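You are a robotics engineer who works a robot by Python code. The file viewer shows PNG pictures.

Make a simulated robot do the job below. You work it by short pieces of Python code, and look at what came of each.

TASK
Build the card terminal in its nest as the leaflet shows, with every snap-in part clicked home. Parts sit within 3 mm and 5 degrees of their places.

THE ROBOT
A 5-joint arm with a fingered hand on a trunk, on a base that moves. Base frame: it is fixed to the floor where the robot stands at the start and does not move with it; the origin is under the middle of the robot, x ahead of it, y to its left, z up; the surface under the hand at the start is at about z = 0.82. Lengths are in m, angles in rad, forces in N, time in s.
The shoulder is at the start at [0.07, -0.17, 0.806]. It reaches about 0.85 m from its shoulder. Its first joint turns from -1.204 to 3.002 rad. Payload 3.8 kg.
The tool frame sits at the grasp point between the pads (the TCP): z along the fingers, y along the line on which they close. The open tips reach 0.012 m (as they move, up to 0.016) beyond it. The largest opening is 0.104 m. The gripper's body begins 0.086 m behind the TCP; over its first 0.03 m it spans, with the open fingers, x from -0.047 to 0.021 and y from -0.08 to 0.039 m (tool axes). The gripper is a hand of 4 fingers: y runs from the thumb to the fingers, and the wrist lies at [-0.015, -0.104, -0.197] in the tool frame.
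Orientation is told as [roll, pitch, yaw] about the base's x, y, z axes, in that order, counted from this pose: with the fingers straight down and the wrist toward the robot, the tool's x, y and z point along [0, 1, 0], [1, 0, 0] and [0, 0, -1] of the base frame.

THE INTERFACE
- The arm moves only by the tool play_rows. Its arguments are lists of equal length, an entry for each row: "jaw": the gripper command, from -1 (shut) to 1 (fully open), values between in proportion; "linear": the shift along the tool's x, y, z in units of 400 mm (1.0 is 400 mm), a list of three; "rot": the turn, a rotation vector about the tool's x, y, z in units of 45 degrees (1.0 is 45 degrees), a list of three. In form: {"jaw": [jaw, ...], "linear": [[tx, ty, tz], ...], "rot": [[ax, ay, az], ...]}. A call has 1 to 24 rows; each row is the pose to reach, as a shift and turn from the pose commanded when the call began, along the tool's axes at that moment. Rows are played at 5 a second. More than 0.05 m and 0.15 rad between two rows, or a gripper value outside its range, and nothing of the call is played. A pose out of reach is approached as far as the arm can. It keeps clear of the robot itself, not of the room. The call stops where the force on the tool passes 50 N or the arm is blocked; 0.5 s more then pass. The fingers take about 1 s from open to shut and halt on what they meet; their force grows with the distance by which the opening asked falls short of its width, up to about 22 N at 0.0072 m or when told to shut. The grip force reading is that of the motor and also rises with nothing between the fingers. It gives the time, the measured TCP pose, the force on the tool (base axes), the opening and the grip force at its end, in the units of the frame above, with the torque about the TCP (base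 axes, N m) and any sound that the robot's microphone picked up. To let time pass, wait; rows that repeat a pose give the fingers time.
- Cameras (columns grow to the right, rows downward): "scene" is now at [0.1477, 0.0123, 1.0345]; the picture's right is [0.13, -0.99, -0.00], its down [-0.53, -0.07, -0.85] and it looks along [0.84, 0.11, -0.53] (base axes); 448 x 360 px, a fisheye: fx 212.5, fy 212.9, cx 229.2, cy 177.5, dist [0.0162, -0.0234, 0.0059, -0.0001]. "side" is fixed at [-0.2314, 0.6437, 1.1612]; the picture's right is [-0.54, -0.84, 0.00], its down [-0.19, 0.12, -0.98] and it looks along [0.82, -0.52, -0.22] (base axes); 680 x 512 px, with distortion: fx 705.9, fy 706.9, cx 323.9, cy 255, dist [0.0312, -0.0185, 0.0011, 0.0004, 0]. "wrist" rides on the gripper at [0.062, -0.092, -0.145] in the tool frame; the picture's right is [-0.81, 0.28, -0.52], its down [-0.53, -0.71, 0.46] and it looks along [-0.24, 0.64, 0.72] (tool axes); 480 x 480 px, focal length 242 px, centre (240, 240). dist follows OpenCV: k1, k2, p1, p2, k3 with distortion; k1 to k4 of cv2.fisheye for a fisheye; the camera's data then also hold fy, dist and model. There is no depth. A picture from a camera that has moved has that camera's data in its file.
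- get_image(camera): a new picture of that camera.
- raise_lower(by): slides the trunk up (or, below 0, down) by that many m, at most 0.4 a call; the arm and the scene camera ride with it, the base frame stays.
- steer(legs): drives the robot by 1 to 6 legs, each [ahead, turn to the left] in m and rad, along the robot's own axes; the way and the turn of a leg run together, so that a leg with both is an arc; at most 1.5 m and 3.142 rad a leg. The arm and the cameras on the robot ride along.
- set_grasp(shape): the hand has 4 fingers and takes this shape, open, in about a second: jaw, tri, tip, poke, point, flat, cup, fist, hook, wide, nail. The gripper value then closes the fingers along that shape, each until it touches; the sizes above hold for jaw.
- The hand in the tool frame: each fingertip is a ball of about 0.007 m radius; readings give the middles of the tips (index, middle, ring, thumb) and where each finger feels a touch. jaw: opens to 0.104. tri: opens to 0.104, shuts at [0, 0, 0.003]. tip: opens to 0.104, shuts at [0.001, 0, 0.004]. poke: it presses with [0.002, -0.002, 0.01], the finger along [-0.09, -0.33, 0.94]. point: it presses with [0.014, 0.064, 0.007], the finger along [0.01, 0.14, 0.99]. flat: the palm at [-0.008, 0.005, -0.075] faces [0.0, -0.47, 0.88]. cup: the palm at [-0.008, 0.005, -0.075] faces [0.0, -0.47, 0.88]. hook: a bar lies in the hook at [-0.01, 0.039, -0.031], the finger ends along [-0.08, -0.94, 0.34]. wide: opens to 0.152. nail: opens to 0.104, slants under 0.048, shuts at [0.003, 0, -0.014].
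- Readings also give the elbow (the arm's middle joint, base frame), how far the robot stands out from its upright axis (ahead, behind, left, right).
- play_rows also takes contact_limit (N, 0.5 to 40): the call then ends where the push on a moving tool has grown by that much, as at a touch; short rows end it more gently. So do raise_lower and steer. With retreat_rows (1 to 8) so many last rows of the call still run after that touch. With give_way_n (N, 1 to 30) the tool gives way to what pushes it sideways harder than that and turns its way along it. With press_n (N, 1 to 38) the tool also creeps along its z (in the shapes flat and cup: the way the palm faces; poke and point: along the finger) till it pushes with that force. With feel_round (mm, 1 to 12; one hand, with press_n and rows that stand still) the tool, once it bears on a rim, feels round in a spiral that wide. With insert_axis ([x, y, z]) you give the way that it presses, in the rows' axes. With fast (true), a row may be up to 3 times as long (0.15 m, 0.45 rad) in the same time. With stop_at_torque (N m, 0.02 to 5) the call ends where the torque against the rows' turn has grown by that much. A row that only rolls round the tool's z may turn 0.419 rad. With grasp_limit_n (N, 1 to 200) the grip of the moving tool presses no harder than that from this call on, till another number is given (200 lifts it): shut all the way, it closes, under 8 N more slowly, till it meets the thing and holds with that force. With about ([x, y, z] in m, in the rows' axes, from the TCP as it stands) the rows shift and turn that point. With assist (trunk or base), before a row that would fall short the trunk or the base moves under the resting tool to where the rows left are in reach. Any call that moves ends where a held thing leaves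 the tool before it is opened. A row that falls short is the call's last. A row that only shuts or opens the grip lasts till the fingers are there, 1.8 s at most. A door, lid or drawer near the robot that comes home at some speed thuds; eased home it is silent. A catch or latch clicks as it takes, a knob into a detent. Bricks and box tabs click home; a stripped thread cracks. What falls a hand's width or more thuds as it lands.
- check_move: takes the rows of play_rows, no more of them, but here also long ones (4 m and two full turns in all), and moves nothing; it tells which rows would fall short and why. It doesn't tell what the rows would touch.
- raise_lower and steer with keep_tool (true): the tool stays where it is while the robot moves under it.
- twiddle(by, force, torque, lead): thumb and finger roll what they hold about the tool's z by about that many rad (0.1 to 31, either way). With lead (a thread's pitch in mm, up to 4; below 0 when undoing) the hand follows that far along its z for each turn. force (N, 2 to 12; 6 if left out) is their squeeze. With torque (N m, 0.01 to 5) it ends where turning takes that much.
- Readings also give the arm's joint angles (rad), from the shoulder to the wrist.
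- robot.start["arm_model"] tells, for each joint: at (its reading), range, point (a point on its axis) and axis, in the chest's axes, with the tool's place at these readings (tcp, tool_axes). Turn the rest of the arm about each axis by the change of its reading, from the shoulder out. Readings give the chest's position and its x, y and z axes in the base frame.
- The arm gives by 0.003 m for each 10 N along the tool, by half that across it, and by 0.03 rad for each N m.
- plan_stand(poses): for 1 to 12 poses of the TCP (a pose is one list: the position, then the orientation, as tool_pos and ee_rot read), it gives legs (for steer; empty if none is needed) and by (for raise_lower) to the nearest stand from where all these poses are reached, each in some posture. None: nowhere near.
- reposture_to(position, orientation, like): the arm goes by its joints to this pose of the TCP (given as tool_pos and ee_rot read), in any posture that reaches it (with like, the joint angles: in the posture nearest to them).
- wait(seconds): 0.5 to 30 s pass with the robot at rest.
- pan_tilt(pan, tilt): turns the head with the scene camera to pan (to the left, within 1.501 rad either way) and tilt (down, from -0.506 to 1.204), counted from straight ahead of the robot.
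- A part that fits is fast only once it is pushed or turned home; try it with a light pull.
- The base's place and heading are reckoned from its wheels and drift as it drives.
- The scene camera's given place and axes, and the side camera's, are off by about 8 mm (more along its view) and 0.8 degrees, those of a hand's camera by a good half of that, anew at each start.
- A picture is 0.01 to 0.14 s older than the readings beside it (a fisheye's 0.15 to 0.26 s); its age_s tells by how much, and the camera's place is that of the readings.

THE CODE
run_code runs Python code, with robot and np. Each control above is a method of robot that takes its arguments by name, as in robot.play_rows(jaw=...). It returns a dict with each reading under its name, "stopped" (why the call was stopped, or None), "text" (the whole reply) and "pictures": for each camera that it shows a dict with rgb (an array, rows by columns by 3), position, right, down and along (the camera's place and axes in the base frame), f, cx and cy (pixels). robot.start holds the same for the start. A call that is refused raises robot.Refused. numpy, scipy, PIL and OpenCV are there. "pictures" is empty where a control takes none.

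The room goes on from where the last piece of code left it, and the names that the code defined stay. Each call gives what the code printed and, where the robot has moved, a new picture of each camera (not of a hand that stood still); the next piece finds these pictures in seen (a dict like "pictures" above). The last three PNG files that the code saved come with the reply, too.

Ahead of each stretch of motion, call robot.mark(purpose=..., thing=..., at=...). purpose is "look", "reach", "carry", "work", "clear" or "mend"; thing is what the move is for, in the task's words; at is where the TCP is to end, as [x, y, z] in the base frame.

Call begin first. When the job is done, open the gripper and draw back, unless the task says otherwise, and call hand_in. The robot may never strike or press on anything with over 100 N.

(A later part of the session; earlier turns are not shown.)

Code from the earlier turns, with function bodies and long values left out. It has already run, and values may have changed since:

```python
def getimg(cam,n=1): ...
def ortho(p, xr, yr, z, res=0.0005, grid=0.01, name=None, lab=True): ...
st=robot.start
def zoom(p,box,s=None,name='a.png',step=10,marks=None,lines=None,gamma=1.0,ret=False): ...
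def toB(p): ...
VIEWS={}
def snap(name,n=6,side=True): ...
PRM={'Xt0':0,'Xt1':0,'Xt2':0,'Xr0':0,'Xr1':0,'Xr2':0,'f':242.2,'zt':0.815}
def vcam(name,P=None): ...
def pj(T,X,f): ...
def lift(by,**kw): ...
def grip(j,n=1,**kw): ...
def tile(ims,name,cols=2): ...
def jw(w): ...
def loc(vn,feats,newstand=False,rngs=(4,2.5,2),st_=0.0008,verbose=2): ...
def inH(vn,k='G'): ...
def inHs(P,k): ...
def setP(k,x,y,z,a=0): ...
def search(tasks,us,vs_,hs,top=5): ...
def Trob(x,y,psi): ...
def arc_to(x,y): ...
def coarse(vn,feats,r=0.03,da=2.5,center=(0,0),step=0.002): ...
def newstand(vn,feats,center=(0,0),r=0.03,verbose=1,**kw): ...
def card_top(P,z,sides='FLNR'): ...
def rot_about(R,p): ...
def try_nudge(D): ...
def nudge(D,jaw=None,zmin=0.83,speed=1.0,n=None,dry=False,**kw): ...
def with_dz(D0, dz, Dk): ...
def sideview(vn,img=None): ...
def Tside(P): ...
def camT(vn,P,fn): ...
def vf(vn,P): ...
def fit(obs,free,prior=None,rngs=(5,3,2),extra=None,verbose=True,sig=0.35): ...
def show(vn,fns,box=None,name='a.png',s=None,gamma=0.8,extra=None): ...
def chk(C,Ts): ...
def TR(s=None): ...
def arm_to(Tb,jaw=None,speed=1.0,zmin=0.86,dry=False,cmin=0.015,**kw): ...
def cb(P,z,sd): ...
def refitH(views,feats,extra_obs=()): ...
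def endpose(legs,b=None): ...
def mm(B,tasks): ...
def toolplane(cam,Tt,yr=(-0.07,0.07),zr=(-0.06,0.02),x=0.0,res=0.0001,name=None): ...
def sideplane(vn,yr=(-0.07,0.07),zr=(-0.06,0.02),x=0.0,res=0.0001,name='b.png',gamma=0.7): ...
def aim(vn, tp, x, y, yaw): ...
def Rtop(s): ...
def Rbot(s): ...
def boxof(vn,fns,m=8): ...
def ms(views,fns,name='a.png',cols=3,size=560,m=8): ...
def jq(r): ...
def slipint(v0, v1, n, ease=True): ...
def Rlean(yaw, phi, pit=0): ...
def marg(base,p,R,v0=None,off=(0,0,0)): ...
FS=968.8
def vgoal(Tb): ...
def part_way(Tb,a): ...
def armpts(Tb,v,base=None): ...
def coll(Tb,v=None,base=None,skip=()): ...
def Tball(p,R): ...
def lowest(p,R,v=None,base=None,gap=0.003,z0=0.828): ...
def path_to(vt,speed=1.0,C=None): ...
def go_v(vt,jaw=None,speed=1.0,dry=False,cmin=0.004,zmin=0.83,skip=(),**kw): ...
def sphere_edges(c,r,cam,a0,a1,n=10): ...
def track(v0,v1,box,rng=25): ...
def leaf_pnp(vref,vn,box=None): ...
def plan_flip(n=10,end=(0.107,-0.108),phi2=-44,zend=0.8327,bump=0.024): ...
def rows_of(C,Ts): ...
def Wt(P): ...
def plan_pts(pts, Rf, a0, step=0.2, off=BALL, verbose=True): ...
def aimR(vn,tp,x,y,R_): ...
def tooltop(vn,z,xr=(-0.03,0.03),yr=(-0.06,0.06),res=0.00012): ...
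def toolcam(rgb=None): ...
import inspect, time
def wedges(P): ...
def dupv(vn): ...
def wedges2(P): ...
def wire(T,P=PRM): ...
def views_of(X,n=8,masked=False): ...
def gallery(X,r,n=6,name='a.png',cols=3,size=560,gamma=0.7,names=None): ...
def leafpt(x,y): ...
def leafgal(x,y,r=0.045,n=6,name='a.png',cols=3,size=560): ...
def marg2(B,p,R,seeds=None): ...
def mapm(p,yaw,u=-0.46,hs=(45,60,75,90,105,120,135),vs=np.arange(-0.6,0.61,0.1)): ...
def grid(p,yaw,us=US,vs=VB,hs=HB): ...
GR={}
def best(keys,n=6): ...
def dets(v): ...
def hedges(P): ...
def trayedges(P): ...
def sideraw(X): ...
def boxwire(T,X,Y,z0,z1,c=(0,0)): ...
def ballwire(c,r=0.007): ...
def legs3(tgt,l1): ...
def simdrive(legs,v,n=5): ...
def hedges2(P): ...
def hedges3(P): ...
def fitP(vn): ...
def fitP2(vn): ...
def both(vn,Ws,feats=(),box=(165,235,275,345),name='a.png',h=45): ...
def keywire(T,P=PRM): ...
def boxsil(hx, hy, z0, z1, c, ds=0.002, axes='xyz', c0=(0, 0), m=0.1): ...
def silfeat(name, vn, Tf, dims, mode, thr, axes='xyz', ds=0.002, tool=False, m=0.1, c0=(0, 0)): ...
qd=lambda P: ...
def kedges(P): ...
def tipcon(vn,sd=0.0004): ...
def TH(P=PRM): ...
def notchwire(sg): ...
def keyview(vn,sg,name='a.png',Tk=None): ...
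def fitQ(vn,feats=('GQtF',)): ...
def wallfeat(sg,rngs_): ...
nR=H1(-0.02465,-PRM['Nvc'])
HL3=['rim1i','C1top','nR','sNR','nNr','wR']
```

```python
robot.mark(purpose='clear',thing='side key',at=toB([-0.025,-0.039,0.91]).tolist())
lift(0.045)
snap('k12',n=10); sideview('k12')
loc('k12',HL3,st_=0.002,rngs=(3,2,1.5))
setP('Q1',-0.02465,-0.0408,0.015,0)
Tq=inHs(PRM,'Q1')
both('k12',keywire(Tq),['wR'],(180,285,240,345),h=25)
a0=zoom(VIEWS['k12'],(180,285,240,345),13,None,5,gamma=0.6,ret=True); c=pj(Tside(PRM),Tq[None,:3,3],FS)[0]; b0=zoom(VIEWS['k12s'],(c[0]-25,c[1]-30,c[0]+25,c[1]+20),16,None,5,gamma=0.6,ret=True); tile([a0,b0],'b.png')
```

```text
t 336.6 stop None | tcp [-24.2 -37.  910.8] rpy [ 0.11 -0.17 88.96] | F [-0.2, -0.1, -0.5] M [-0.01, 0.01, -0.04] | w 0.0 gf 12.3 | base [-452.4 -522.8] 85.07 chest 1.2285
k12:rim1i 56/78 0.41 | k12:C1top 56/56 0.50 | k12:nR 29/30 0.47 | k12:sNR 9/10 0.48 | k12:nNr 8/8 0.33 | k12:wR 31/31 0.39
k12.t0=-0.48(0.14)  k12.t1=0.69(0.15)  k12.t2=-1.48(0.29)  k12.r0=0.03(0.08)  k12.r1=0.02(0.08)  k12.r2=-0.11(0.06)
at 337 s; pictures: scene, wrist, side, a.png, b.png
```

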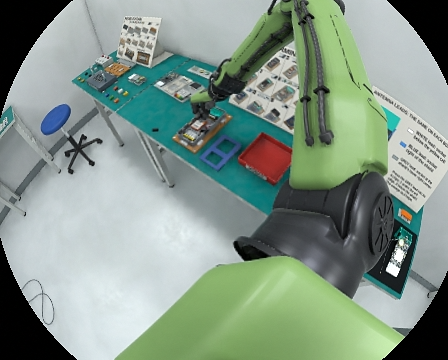

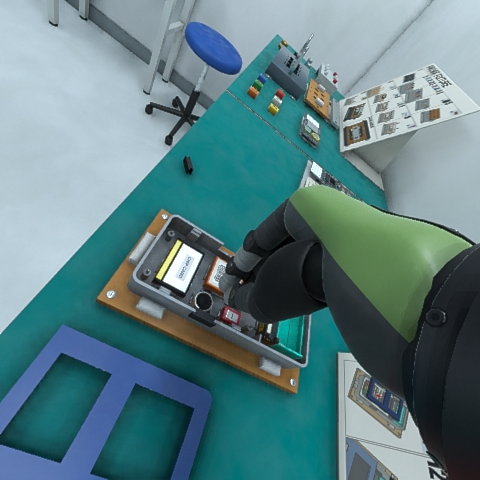

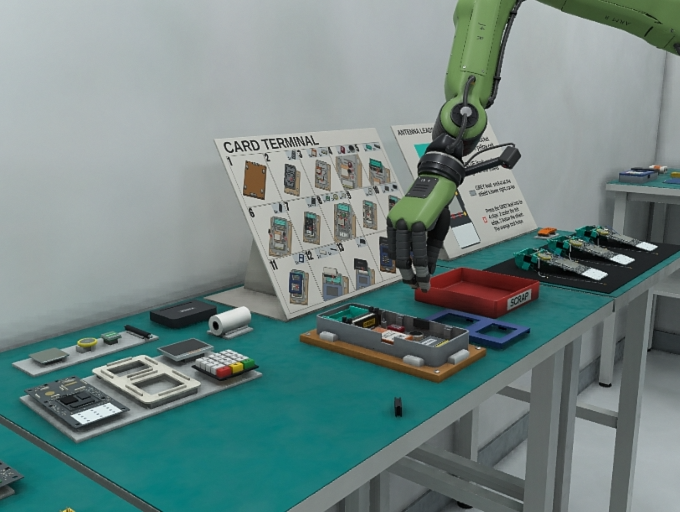

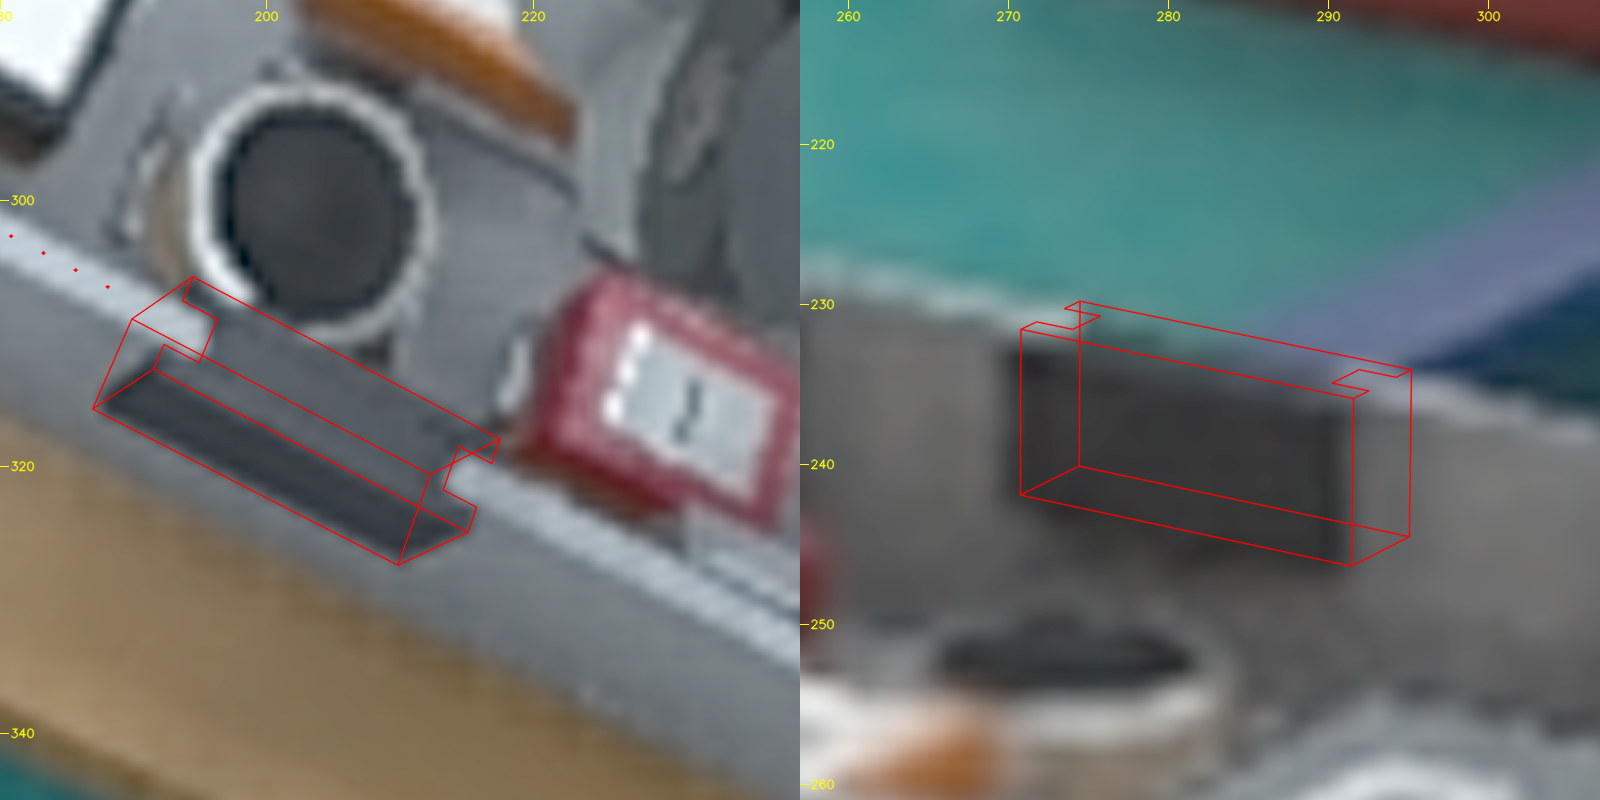

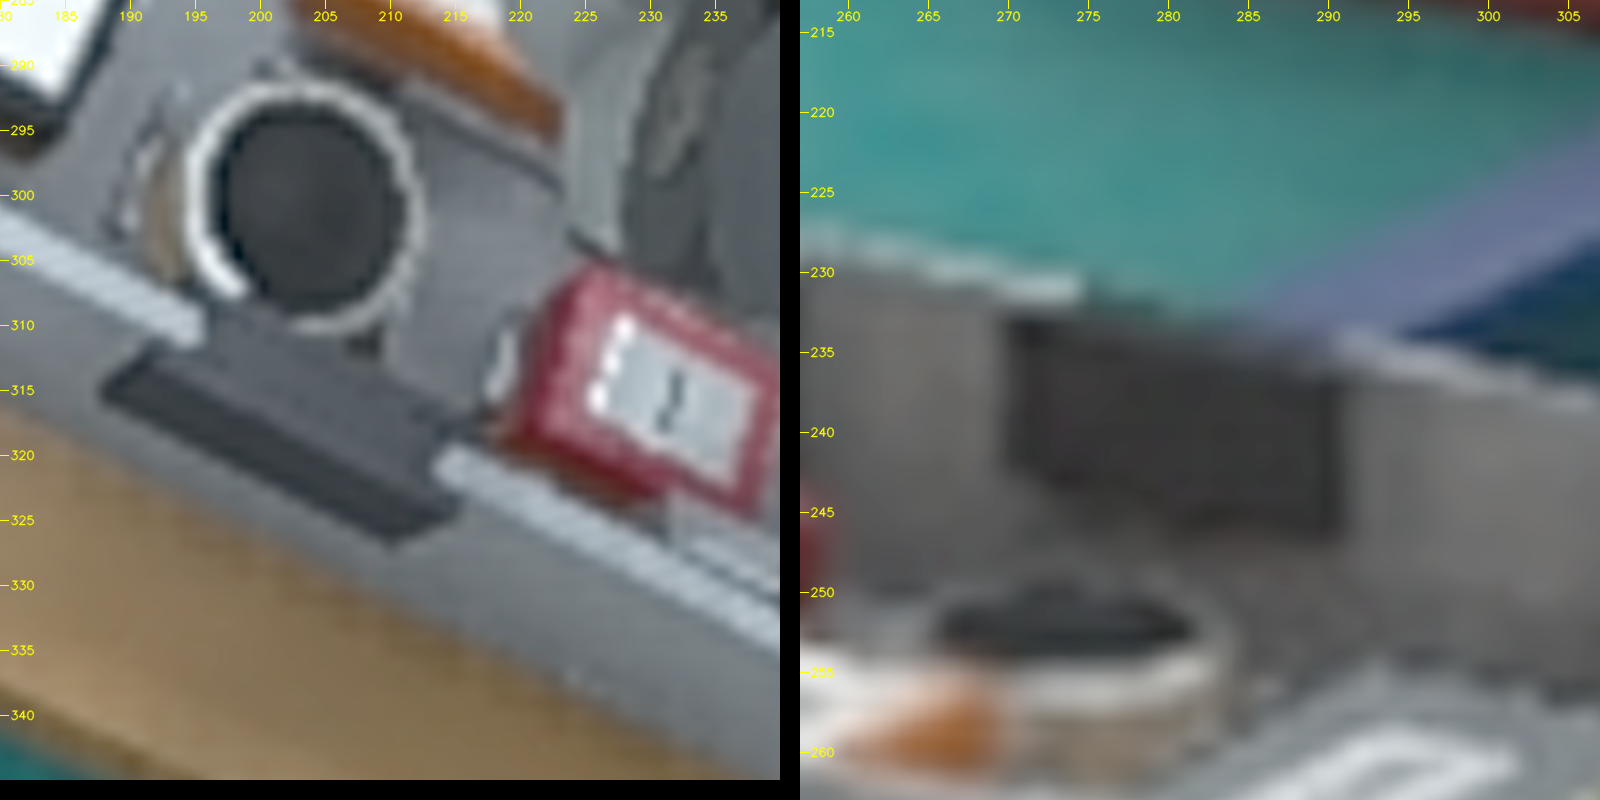

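```python
gallery([0.145,0.372,0.83],0.08,n=6,name='a.png',gamma=0.7)
gallery([0.29,0.27,0.83],0.085,n=6,name='b.png',gamma=0.7)
gallery([0.14,0.25,0.83],0.1,n=6,name='c.png',gamma=0.8)
```

```text
(0.19, 'd5', array([18., 12.]), array([ 125.,  248., -146.]))
(0.192, 'd3', array([20., 15.]), array([ 125.,  246., -148.]))
(0.263, 'd2', array([ 34., 120.]), array([ 128.,  243., -246.]))
(0.327, 'd1', array([130., 118.]), array([ 258.,  188., -231.]))
(0.379, 'e5', array([235., 123.]), array([ 164.,  338., -187.]))
(0.459, 'b4', array([243.,  38.]), array([ 100.,  569., -153.]))
(0.278, 'i5', array([40., 46.]), array([ 326.,  195., -189.]))
(0.284, 'd4', array([220.,  89.]), array([ 270.,  145., -135.]))
(0.285, 'i6', array([70., 36.]), array([ 335.,  200., -160.]))
(0.29, 'i7', array([82., 37.]), array([ 337.,  203., -155.]))
(0.291, 'd5', array([216.,  96.]), array([ 270.,  146., -146.]))
(0.293, 'd3', array([216.,  98.]), array([ 270.,  144., -148.]))
(0.18, 'd4', array([119., 119.]), array([ 120.,  125., -135.]))
(0.187, 'd5', array([116., 130.]), array([ 120.,  126., -146.]))
(0.189, 'd3', array([118., 132.]), array([ 120.,  124., -148.]))
(0.218, 'e10', array([16., 32.]), array([ 220.,  208., -176.]))
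(0.221, 'e7', array([18., 33.]), array([ 224.,  209., -178.]))
(0.222, 'e8', array([19., 35.]), array([ 225.,  208., -178.]))
at 337 s; pictures: a.png, b.png, c.png
```

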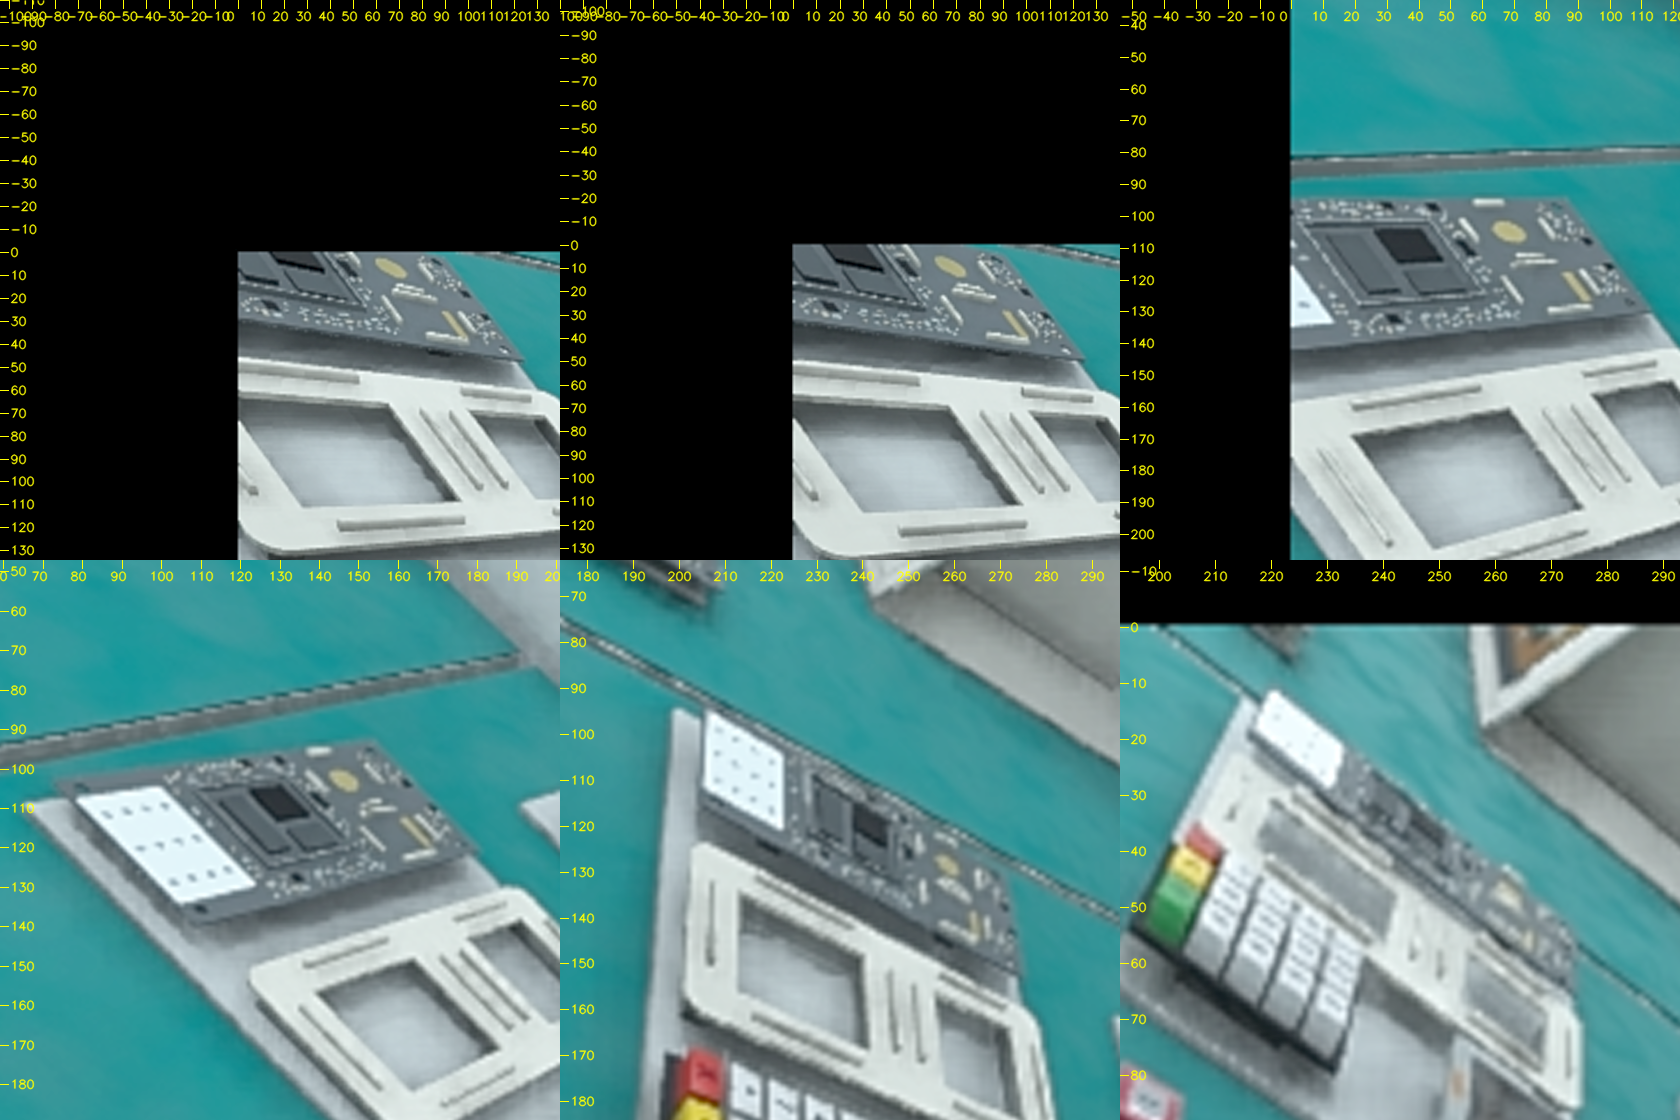

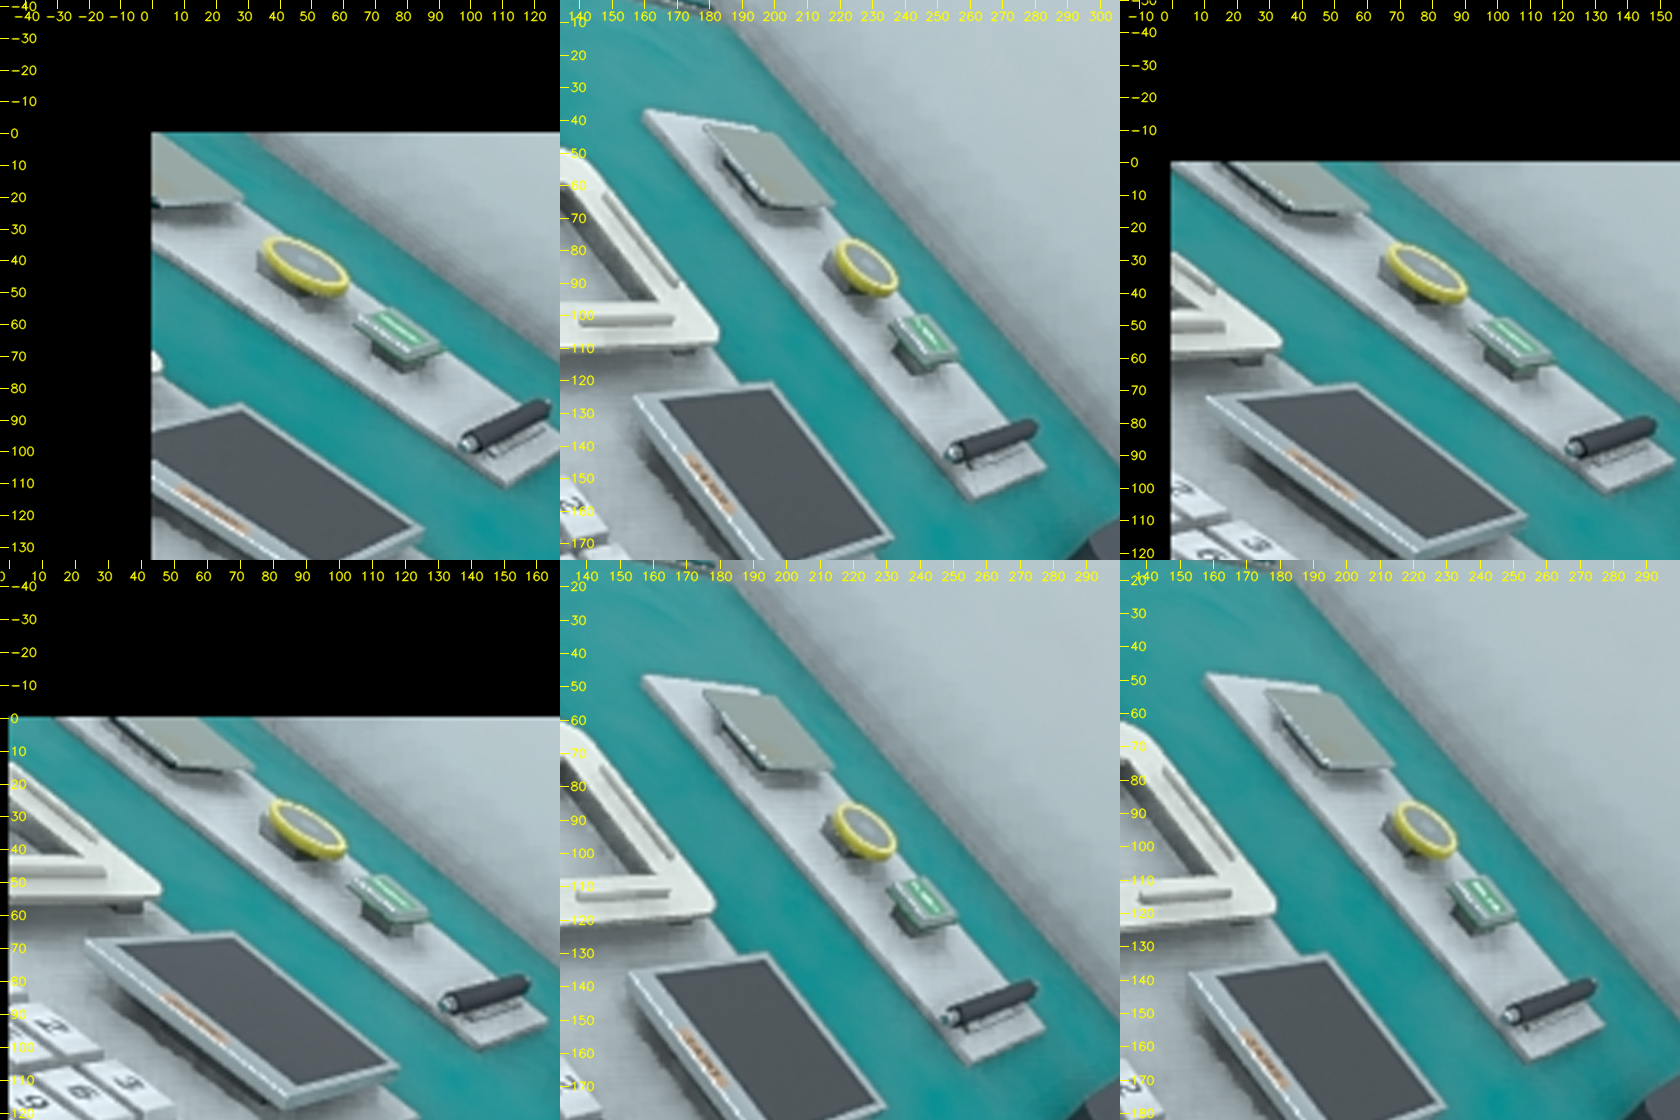

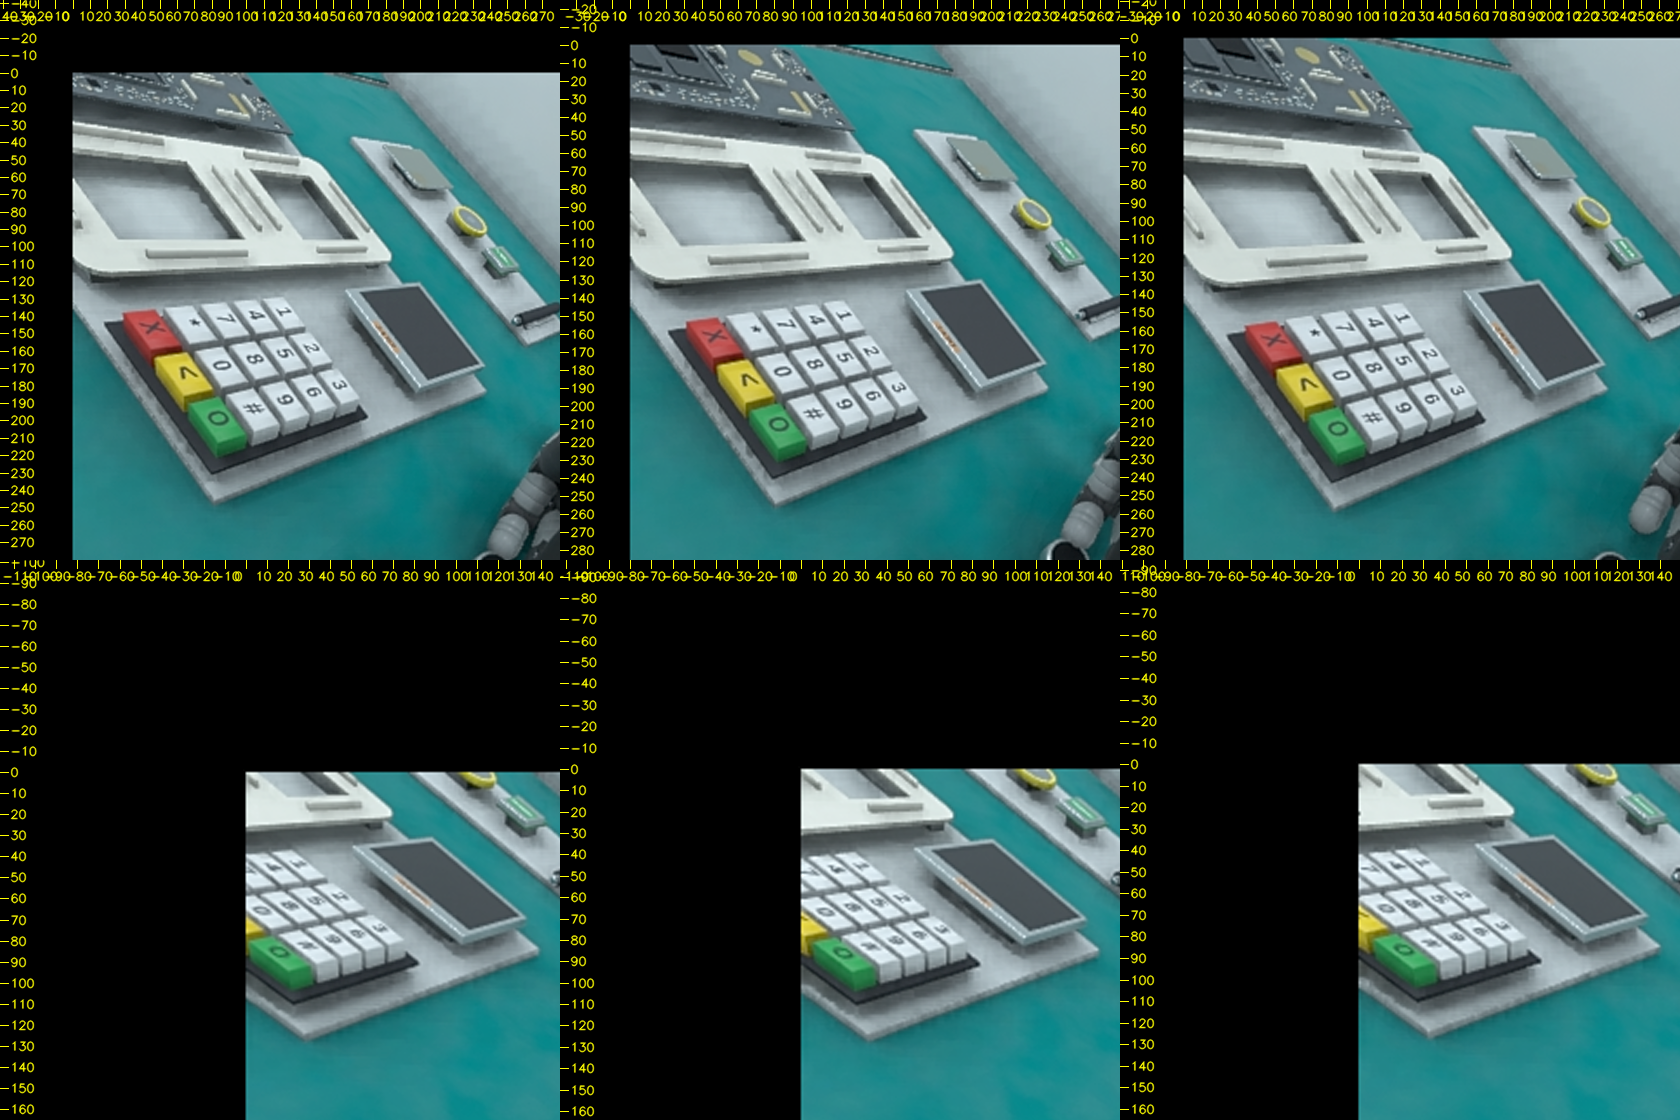

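```python
sv=getimg('side',8); VIEWS['sideR']={'rgb':sv['rgb']}
zoom(sv,(10,330,270,445),6.5,'a.png',step=20,gamma=0.7)
ims=[ortho(vcam(v),(0.05,0.33),(0.16,0.43),0.8195+0.013,0.00033,0.02) for v in ['d1','d2','j6','e5']]
tile(ims,'b.png',2)
```

```text
at 337 s; pictures: a.png, b.png
```

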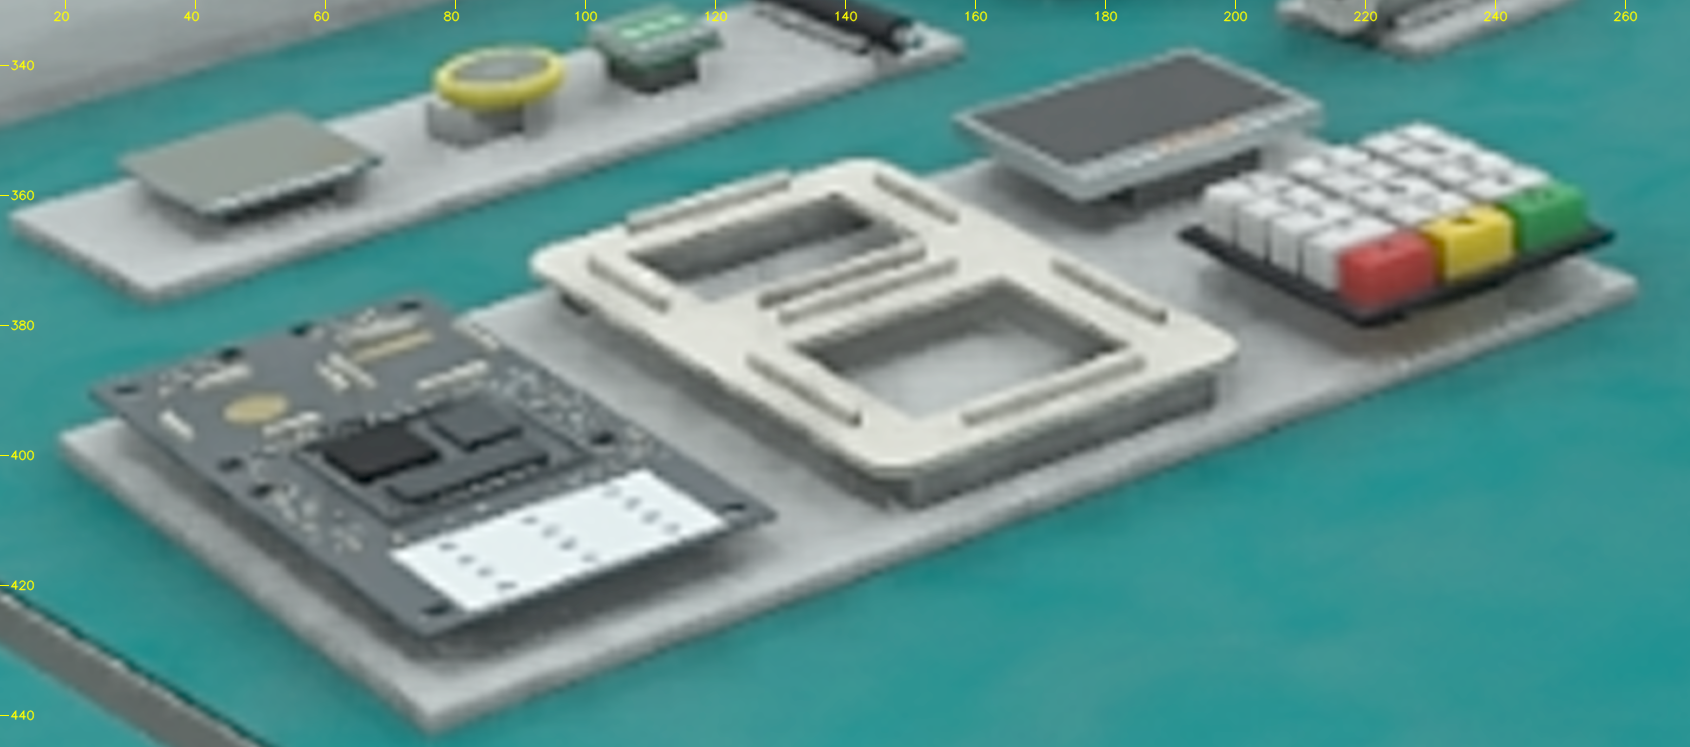

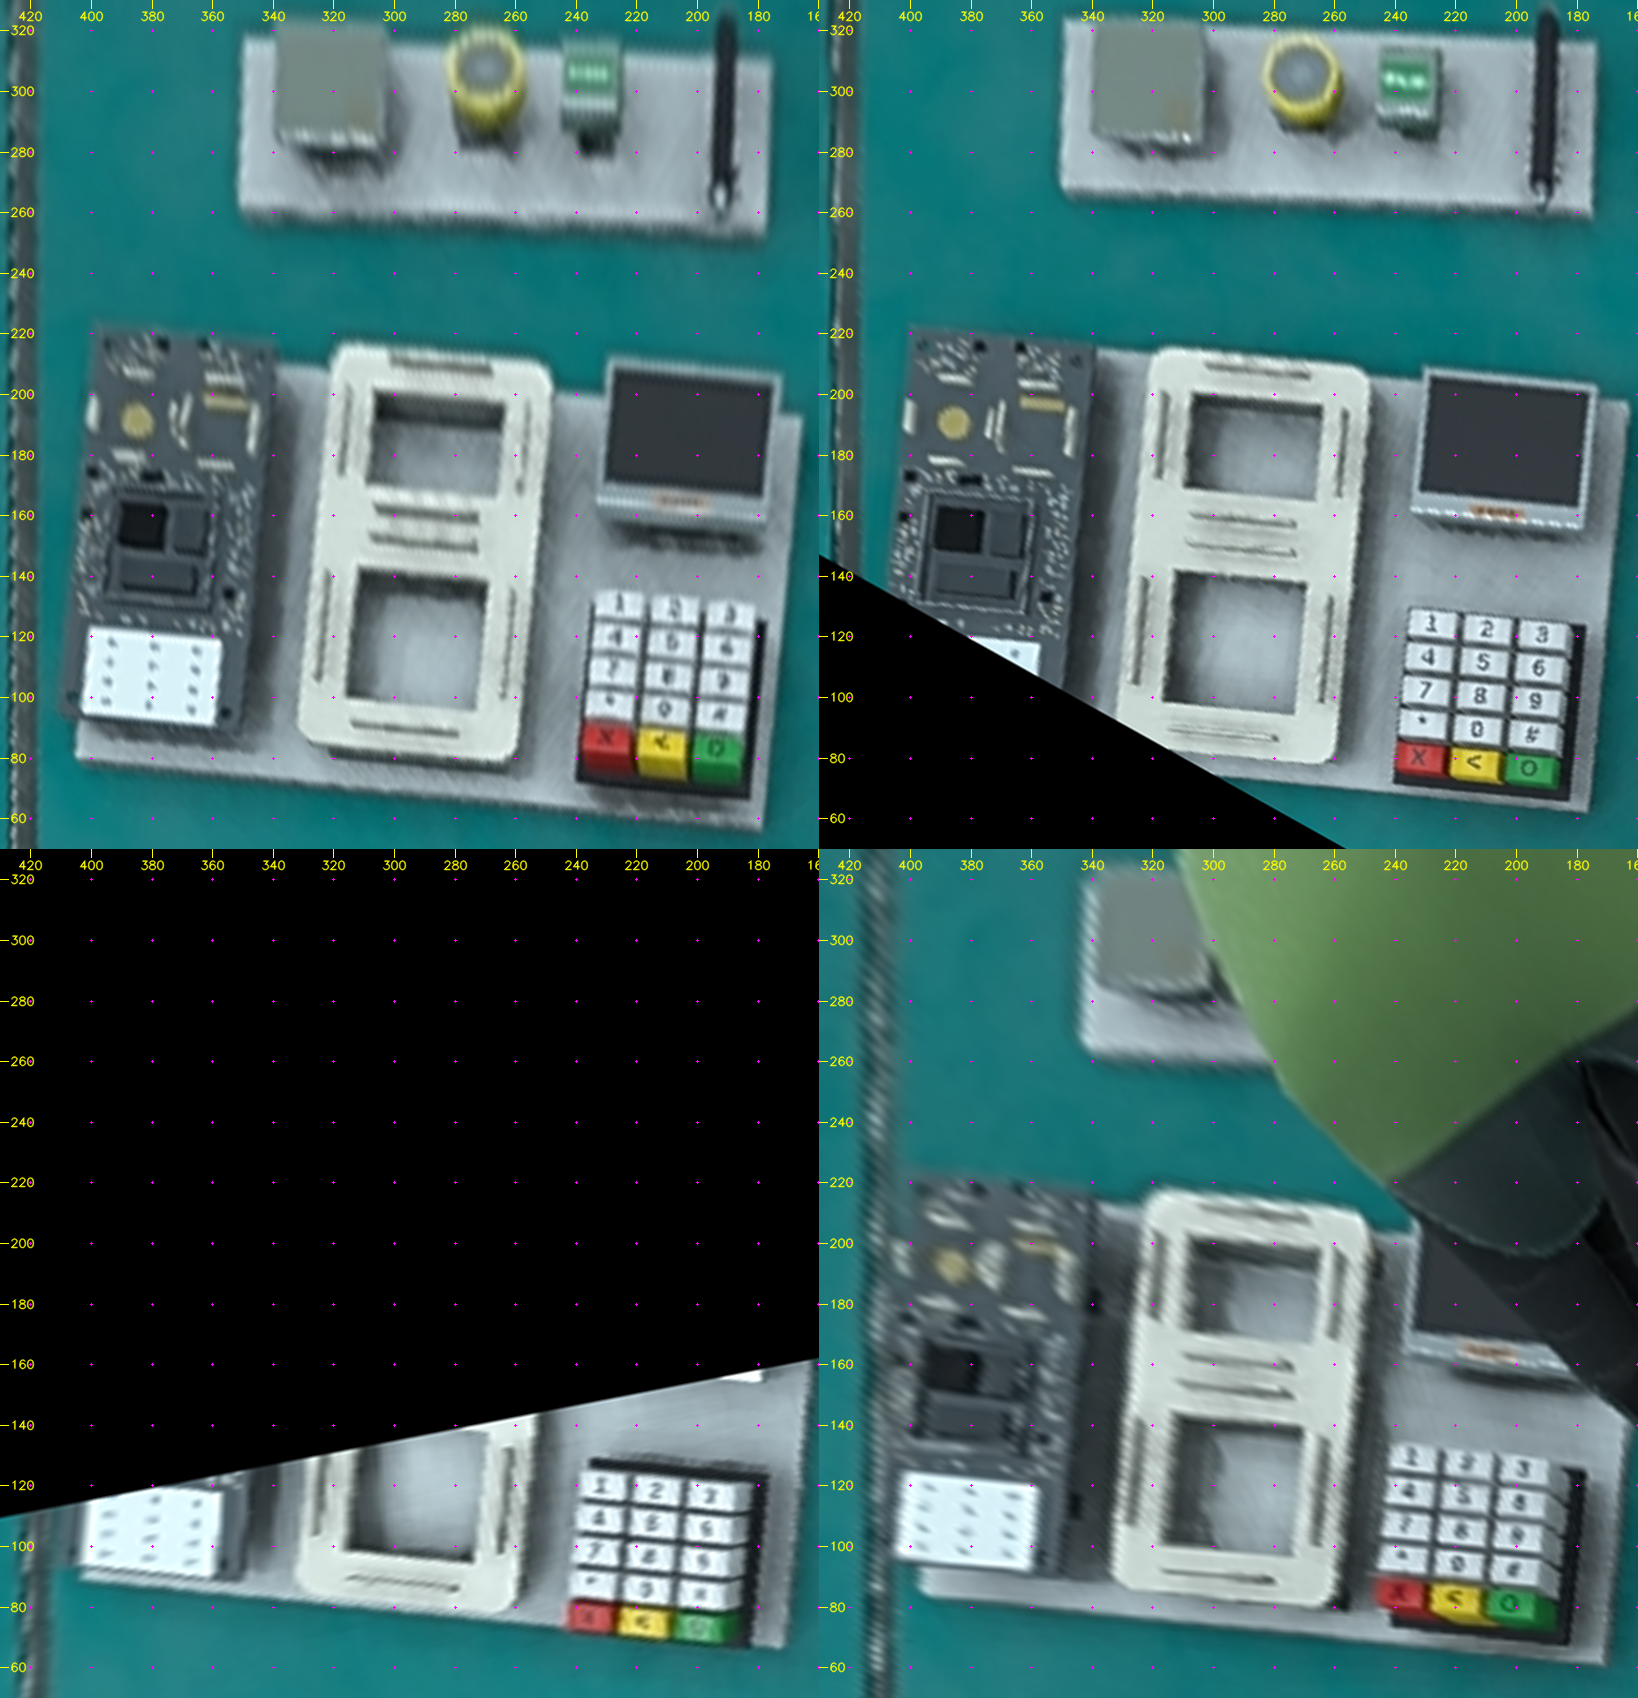

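```python
TK={'board':([0.156,0.375,0.837],85),'boardP':([-0.03,0,0.867],89.6),'can':([0.299,0.32,0.837],88),'chip':([0.298,0.235,0.837],88),'smallP':([0.0,0.0,0.86],89.6),'mid':([0.147,0.289,0.837],85)}
US=[-0.42,-0.44,-0.46,-0.48,-0.5]; VB=np.round(np.arange(-0.3,0.45,0.025),3); HB=[60,65,70,75,80,85,90]
t0=time.time()
for k,(p_,y_) in TK.items(): GR[k]=grid(p_,y_,US,VB,HB)
print(time.time()-t0)
best(['board','boardP'],8); best(['can','chip','smallP'],8); best(['board','boardP','can','chip','smallP','mid'],6); best(['can','chip'],6)
```

```text
73.98959994316101
['board', 'boardP']
   -0.42 -0.15 80 [np.float64(0.18), np.float64(0.21)]
   -0.44 -0.1 75 [np.float64(0.17), np.float64(0.19)]
   -0.42 -0.1 75 [np.float64(0.16), np.float64(0.2)]
   -0.5 0.275 75 [np.float64(0.42), np.float64(0.16)]
   -0.5 0.3 75 [np.float64(0.42), np.float64(0.16)]
   -0.44 -0.05 70 [np.float64(0.15), np.float64(0.19)]
   -0.42 -0.05 70 [np.float64(0.15), np.float64(0.19)]
   -0.48 0.025 65 [np.float64(0.22), np.float64(0.15)]
['can', 'chip', 'smallP']
   -0.44 0.275 75 [np.float64(0.27), np.float64(0.17), np.float64(0.13)]
   -0.42 0.05 65 [np.float64(0.12), np.float64(0.34), np.float64(0.12)]
   -0.42 0.075 65 [np.float64(0.28), np.float64(0.34), np.float64(0.1)]
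   -0.42 0.275 75 [np.float64(0.33), np.float64(0.28), np.float64(0.09)]
   -0.42 0.3 75 [np.float64(0.32), np.float64(0.23), np.float64(0.09)]
   -0.42 0.325 75 [np.float64(0.31), np.float64(0.14), np.float64(0.09)]
   -0.44 0.1 65 [np.float64(0.18), np.float64(0.29), np.float64(0.09)]
   -0.46 0.15 65 [np.float64(0.1), np.float64(0.21), np.float64(0.09)]
['board', 'boardP', 'can', 'chip', 'smallP', 'mid']
   -0.42 0.05 65 [np.float64(0.31), np.float64(0.08), np.float64(0.12), np.float64(0.34), np.float64(0.12), np.float64(0.45)]
   -0.44 0.3 75 [np.float64(0.38), np.float64(0.08), np.float64(0.25), np.float64(0.08), np.float64(0.12), np.float64(0.27)]
   -0.42 0.3 80 [np.float64(0.25), np.float64(0.09), np.float64(0.31), np.float64(0.07), np.float64(0.16), np.float64(0.15)]
   -0.44 0.275 75 [np.float64(0.42), np.float64(0.05), np.float64(0.27), np.float64(0.17), np.float64(0.13), np.float64(0.29)]
   -0.42 0.075 65 [np.float64(0.39), np.float64(0.05), np.float64(0.28), np.float64(0.34), np.float64(0.1), np.float64(0.45)]
   -0.42 0.3 75 [np.float64(0.34), np.float64(0.05), np.float64(0.32), np.float64(0.23), np.float64(0.09), np.float64(0.22)]
['can', 'chip']
   -0.42 0.175 65 [np.float64(0.34), np.float64(0.34)]
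   -0.42 0.175 70 [np.float64(0.34), np.float64(0.34)]
   -0.42 0.2 60 [np.float64(0.34), np.float64(0.34)]
   -0.42 0.175 60 [np.float64(0.34), np.float64(0.34)]
   -0.42 0.15 70 [np.float64(0.34), np.float64(0.35)]
   -0.42 0.15 75 [np.float64(0.34), np.float64(0.34)]
at 337 s; pictures: none, as the robot has not moved
```

```python
print('line H=85')
for d in np.arange(-0.45,0.2,0.05):
    e=(-0.44+(d-0.08)*np.cos(np.radians(85))/np.sin(np.radians(85)),d,85)
    o=[marg(e,p_,Rlean(y_,0)) for p_,y_ in TK.values()]
    print(np.round(e,3),' | '.join('%s %.2f h%.2f'%(k,m,v[5]) if m>0 else '-' for k,(m,v) in zip(TK,o)))
US=[-0.5,-0.55,-0.6,-0.65,-0.7,-0.75]; VB=np.round(np.arange(-0.45,0.31,0.05),3); HB=[45,55,65,75,85,95,105]
GR['key2']=grid([-0.115,0.155,0.833],35,US,VB,HB); GR['keyL']=grid([-0.0246,0.041,0.856],89.6,US,VB,HB)
M=np.minimum(GR['key2'],GR['keyL'])
for k,h in enumerate(HB):
    i,j=np.unravel_index(M[:,:,k].argmax(),M.shape[:2]); print(h,US[i],VB[j],GR['key2'][i,j,k].round(2),GR['keyL'][i,j,k].round(2))
```

```text
line H=85
[-0.486 -0.45  85.   ] - | boardP 0.45 h1.21 | - | - | smallP 0.46 h1.21 | -
[-0.482 -0.4   85.   ] - | boardP 0.41 h1.25 | - | - | smallP 0.43 h1.25 | -
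[-0.478 -0.35  85.   ] - | boardP 0.38 h1.29 | - | - | smallP 0.41 h1.28 | -
[-0.473 -0.3   85.   ] - | boardP 0.37 h1.32 | - | - | smallP 0.40 h1.32 | -
[-0.469 -0.25  85.   ] - | boardP 0.35 h1.36 | - | - | smallP 0.36 h1.36 | mid 0.14 h1.02
[-0.464 -0.2   85.   ] - | boardP 0.19 h1.40 | - | - | smallP 0.22 h1.40 | mid 0.36 h1.10
[-0.46 -0.15 85.  ] board 0.26 h1.04 | boardP 0.05 h1.44 | - | - | smallP 0.08 h1.43 | mid 0.40 h1.16
[-0.456 -0.1   85.   ] board 0.38 h1.12 | - | - | - | - | mid 0.42 h1.21
[-0.451 -0.05  85.   ] board 0.41 h1.18 | - | - | chip 0.11 h1.13 | - | mid 0.42 h1.25
[-0.447 -0.    85.   ] board 0.42 h1.22 | - | can 0.03 h1.10 | chip 0.22 h1.18 | - | mid 0.43 h1.29
[-0.443  0.05  85.   ] board 0.43 h1.26 | - | can 0.20 h1.16 | chip 0.27 h1.22 | - | mid 0.45 h1.33
[-0.438  0.1   85.   ] board 0.44 h1.30 | - | can 0.27 h1.20 | chip 0.29 h1.24 | - | mid 0.37 h1.36
[-0.434  0.15  85.   ] board 0.45 h1.34 | - | can 0.30 h1.23 | chip 0.29 h1.25 | - | mid 0.26 h1.38
45 -0.7 0.1 0.37 0.38
55 -0.7 0.2 0.3 0.32
65 -0.75 0.05 0.3 0.3
75 -0.75 -0.0 0.25 0.3
85 -0.75 -0.05 0.21 0.3
95 -0.75 -0.1 0.19 0.12
105 -0.55 -0.2 0.2 -0.11
at 337 s; pictures: none, as the robot has not moved
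```

```python
TK2={'key2':([-0.115,0.155,0.833],35),'keyL':([-0.0246,0.041,0.856],89.6),'boardP':([-0.03,0,0.867],89.6),'board':([0.156,0.375,0.837],85),'can':([0.299,0.32,0.837],88),'chip':([0.298,0.235,0.837],88),'mid':([0.147,0.289,0.837],85),'kpad':([0.1,0.21,0.837],85),'cover':([-0.055,-0.13,0.83],90),'roll':([0.212,0.095,0.845],90)}
def line(u,v,h,ds,TK_=TK2):
    print('line',u,v,h,' '.join('%10s'%k for k in TK_))
    for d in ds:
        e=(u+d*np.cos(np.radians(h)),v+d*np.sin(np.radians(h)),h); o=[marg(e,p_,Rlean(y_,0)) for p_,y_ in TK_.values()]
        print('%5.2f (%.2f,%.2f) leg %.2f'%(d,e[0],e[1],np.hypot(e[0]+0.08,e[1]-0.39)),' '.join('%5.2f h%.2f'%(m,vv[5]) if m>0 else '     -     ' for m,vv in o))
ds=np.arange(-0.1,0.41,0.05)
line(-0.68,0.05,45,ds); line(-0.68,-0.05,55,np.arange(-0.1,0.46,0.05)); line(-0.68,0.0,50,np.arange(-0.1,0.46,0.05))
```

```text
line -0.68 0.05 45       key2       keyL     boardP      board        can       chip        mid       kpad      cover       roll
-0.10 (-0.75,-0.02) leg 0.79      -           -           -           -           -           -           -           -       0.32 h1.14      -     
-0.05 (-0.72,0.01) leg 0.74      -       0.37 h1.09  0.39 h1.15      -           -           -           -           -       0.36 h1.20      -     
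 0.00 (-0.68,0.05) leg 0.69  0.13 h1.20  0.42 h1.18  0.41 h1.22      -           -           -           -           -       0.31 h1.24      -     
 0.05 (-0.64,0.09) leg 0.64  0.30 h1.20  0.43 h1.23  0.42 h1.27      -           -           -           -           -       0.22 h1.27      -     
 0.10 (-0.61,0.12) leg 0.59  0.18 h1.21  0.38 h1.28  0.31 h1.31      -           -           -           -           -       0.14 h1.29      -     
 0.15 (-0.57,0.16) leg 0.55      -       0.28 h1.31  0.22 h1.34      -           -           -           -       0.40 h1.09  0.06 h1.31      -     
 0.20 (-0.54,0.19) leg 0.50      -       0.18 h1.34  0.12 h1.36      -           -           -           -       0.44 h1.16      -           -     
 0.25 (-0.50,0.23) leg 0.45      -       0.08 h1.36  0.03 h1.38      -           -           -       0.43 h1.11  0.44 h1.22      -       0.20 h1.12
 0.30 (-0.47,0.26) leg 0.41      -           -           -       0.31 h1.07      -           -       0.45 h1.18  0.43 h1.26      -       0.31 h1.18
 0.35 (-0.43,0.30) leg 0.36      -           -           -       0.46 h1.15      -       0.19 h1.06  0.45 h1.23  0.32 h1.30      -       0.32 h1.23
 0.40 (-0.40,0.33) leg 0.32      -           -           -       0.45 h1.21  0.37 h1.11  0.34 h1.15  0.41 h1.27  0.22 h1.32      -       0.23 h1.26
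line -0.68 -0.05 55       key2       keyL     boardP      board        can       chip        mid       kpad      cover       roll
-0.10 (-0.74,-0.13) leg 0.84      -           -       0.36 h1.10      -           -           -           -           -       0.38 h1.20      -     
-0.05 (-0.71,-0.09) leg 0.79      -       0.40 h1.13  0.41 h1.19      -           -           -           -           -       0.40 h1.24      -     
 0.00 (-0.68,-0.05) leg 0.74      -       0.42 h1.20  0.42 h1.24      -           -           -           -           -       0.34 h1.28      -     
 0.05 (-0.65,-0.01) leg 0.70      -       0.43 h1.25  0.43 h1.29      -           -           -           -           -       0.26 h1.30      -     
 0.10 (-0.62,0.03) leg 0.65  0.18 h1.22  0.42 h1.29  0.36 h1.32      -           -           -           -           -       0.19 h1.32      -     
 0.15 (-0.59,0.07) leg 0.60  0.01 h1.22  0.33 h1.32  0.28 h1.35      -           -           -           -       0.40 h1.11  0.13 h1.34      -     
 0.20 (-0.57,0.11) leg 0.56      -       0.25 h1.35  0.20 h1.37      -           -           -       0.20 h1.02  0.42 h1.17  0.06 h1.34      -     
 0.25 (-0.54,0.15) leg 0.51      -       0.17 h1.37  0.12 h1.39      -           -           -       0.41 h1.12  0.43 h1.23      -       0.11 h1.12
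 0.30 (-0.51,0.20) leg 0.47      -       0.09 h1.39  0.05 h1.40  0.41 h1.09      -           -       0.43 h1.19  0.43 h1.27      -       0.24 h1.18
 0.35 (-0.48,0.24) leg 0.43      -       0.02 h1.40      -       0.45 h1.16      -           -       0.43 h1.24  0.38 h1.30      -       0.29 h1.22
 0.40 (-0.45,0.28) leg 0.39      -           -           -       0.44 h1.22  0.20 h1.08  0.17 h1.12  0.44 h1.28  0.30 h1.33      -       0.30 h1.25
 0.45 (-0.42,0.32) leg 0.35      -           -           -       0.44 h1.26  0.32 h1.16  0.28 h1.18  0.36 h1.31  0.23 h1.35      -       0.24 h1.27
line -0.68 0.0 50       key2       keyL     boardP      board        can       chip        mid       kpad      cover       roll
-0.10 (-0.74,-0.08) leg 0.81      -           -       0.29 h1.08      -           -           -           -           -       0.36 h1.17      -     
-0.05 (-0.71,-0.04) leg 0.76      -       0.40 h1.12  0.40 h1.17      -           -           -           -           -       0.39 h1.22      -     
 0.00 (-0.68,0.00) leg 0.72  0.06 h1.22  0.42 h1.19  0.42 h1.23      -           -           -           -           -       0.32 h1.26      -     
 0.05 (-0.65,0.04) leg 0.67  0.20 h1.21  0.43 h1.24  0.43 h1.28      -           -           -           -           -       0.24 h1.29      -     
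 0.10 (-0.62,0.08) leg 0.62  0.21 h1.21  0.40 h1.29  0.33 h1.32      -           -           -           -           -       0.16 h1.31      -     
 0.15 (-0.58,0.11) leg 0.57      -       0.30 h1.32  0.24 h1.34      -           -           -           -       0.42 h1.10  0.09 h1.32      -     
 0.20 (-0.55,0.15) leg 0.53      -       0.21 h1.35  0.16 h1.37      -           -           -       0.15 h1.01  0.43 h1.17  0.02 h1.33      -     
 0.25 (-0.52,0.19) leg 0.48      -       0.12 h1.37  0.08 h1.38      -           -           -       0.43 h1.12  0.44 h1.22      -       0.18 h1.12
 0.30 (-0.49,0.23) leg 0.44      -       0.04 h1.38      -       0.36 h1.09      -           -       0.44 h1.18  0.44 h1.27      -       0.28 h1.18
 0.35 (-0.46,0.27) leg 0.39      -           -           -       0.46 h1.16      -       0.03 h1.05  0.44 h1.23  0.35 h1.30      -       0.32 h1.23
 0.40 (-0.42,0.31) leg 0.35      -           -           -       0.45 h1.21  0.32 h1.10  0.28 h1.14  0.42 h1.27  0.26 h1.33      -       0.26 h1.26
 0.45 (-0.39,0.34) leg 0.31      -           -           -       0.44 h1.26  0.38 h1.17  0.34 h1.20  0.33 h1.31  0.17 h1.35      -       0.19 h1.28
at 337 s; pictures: none, as the robot has not moved
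```

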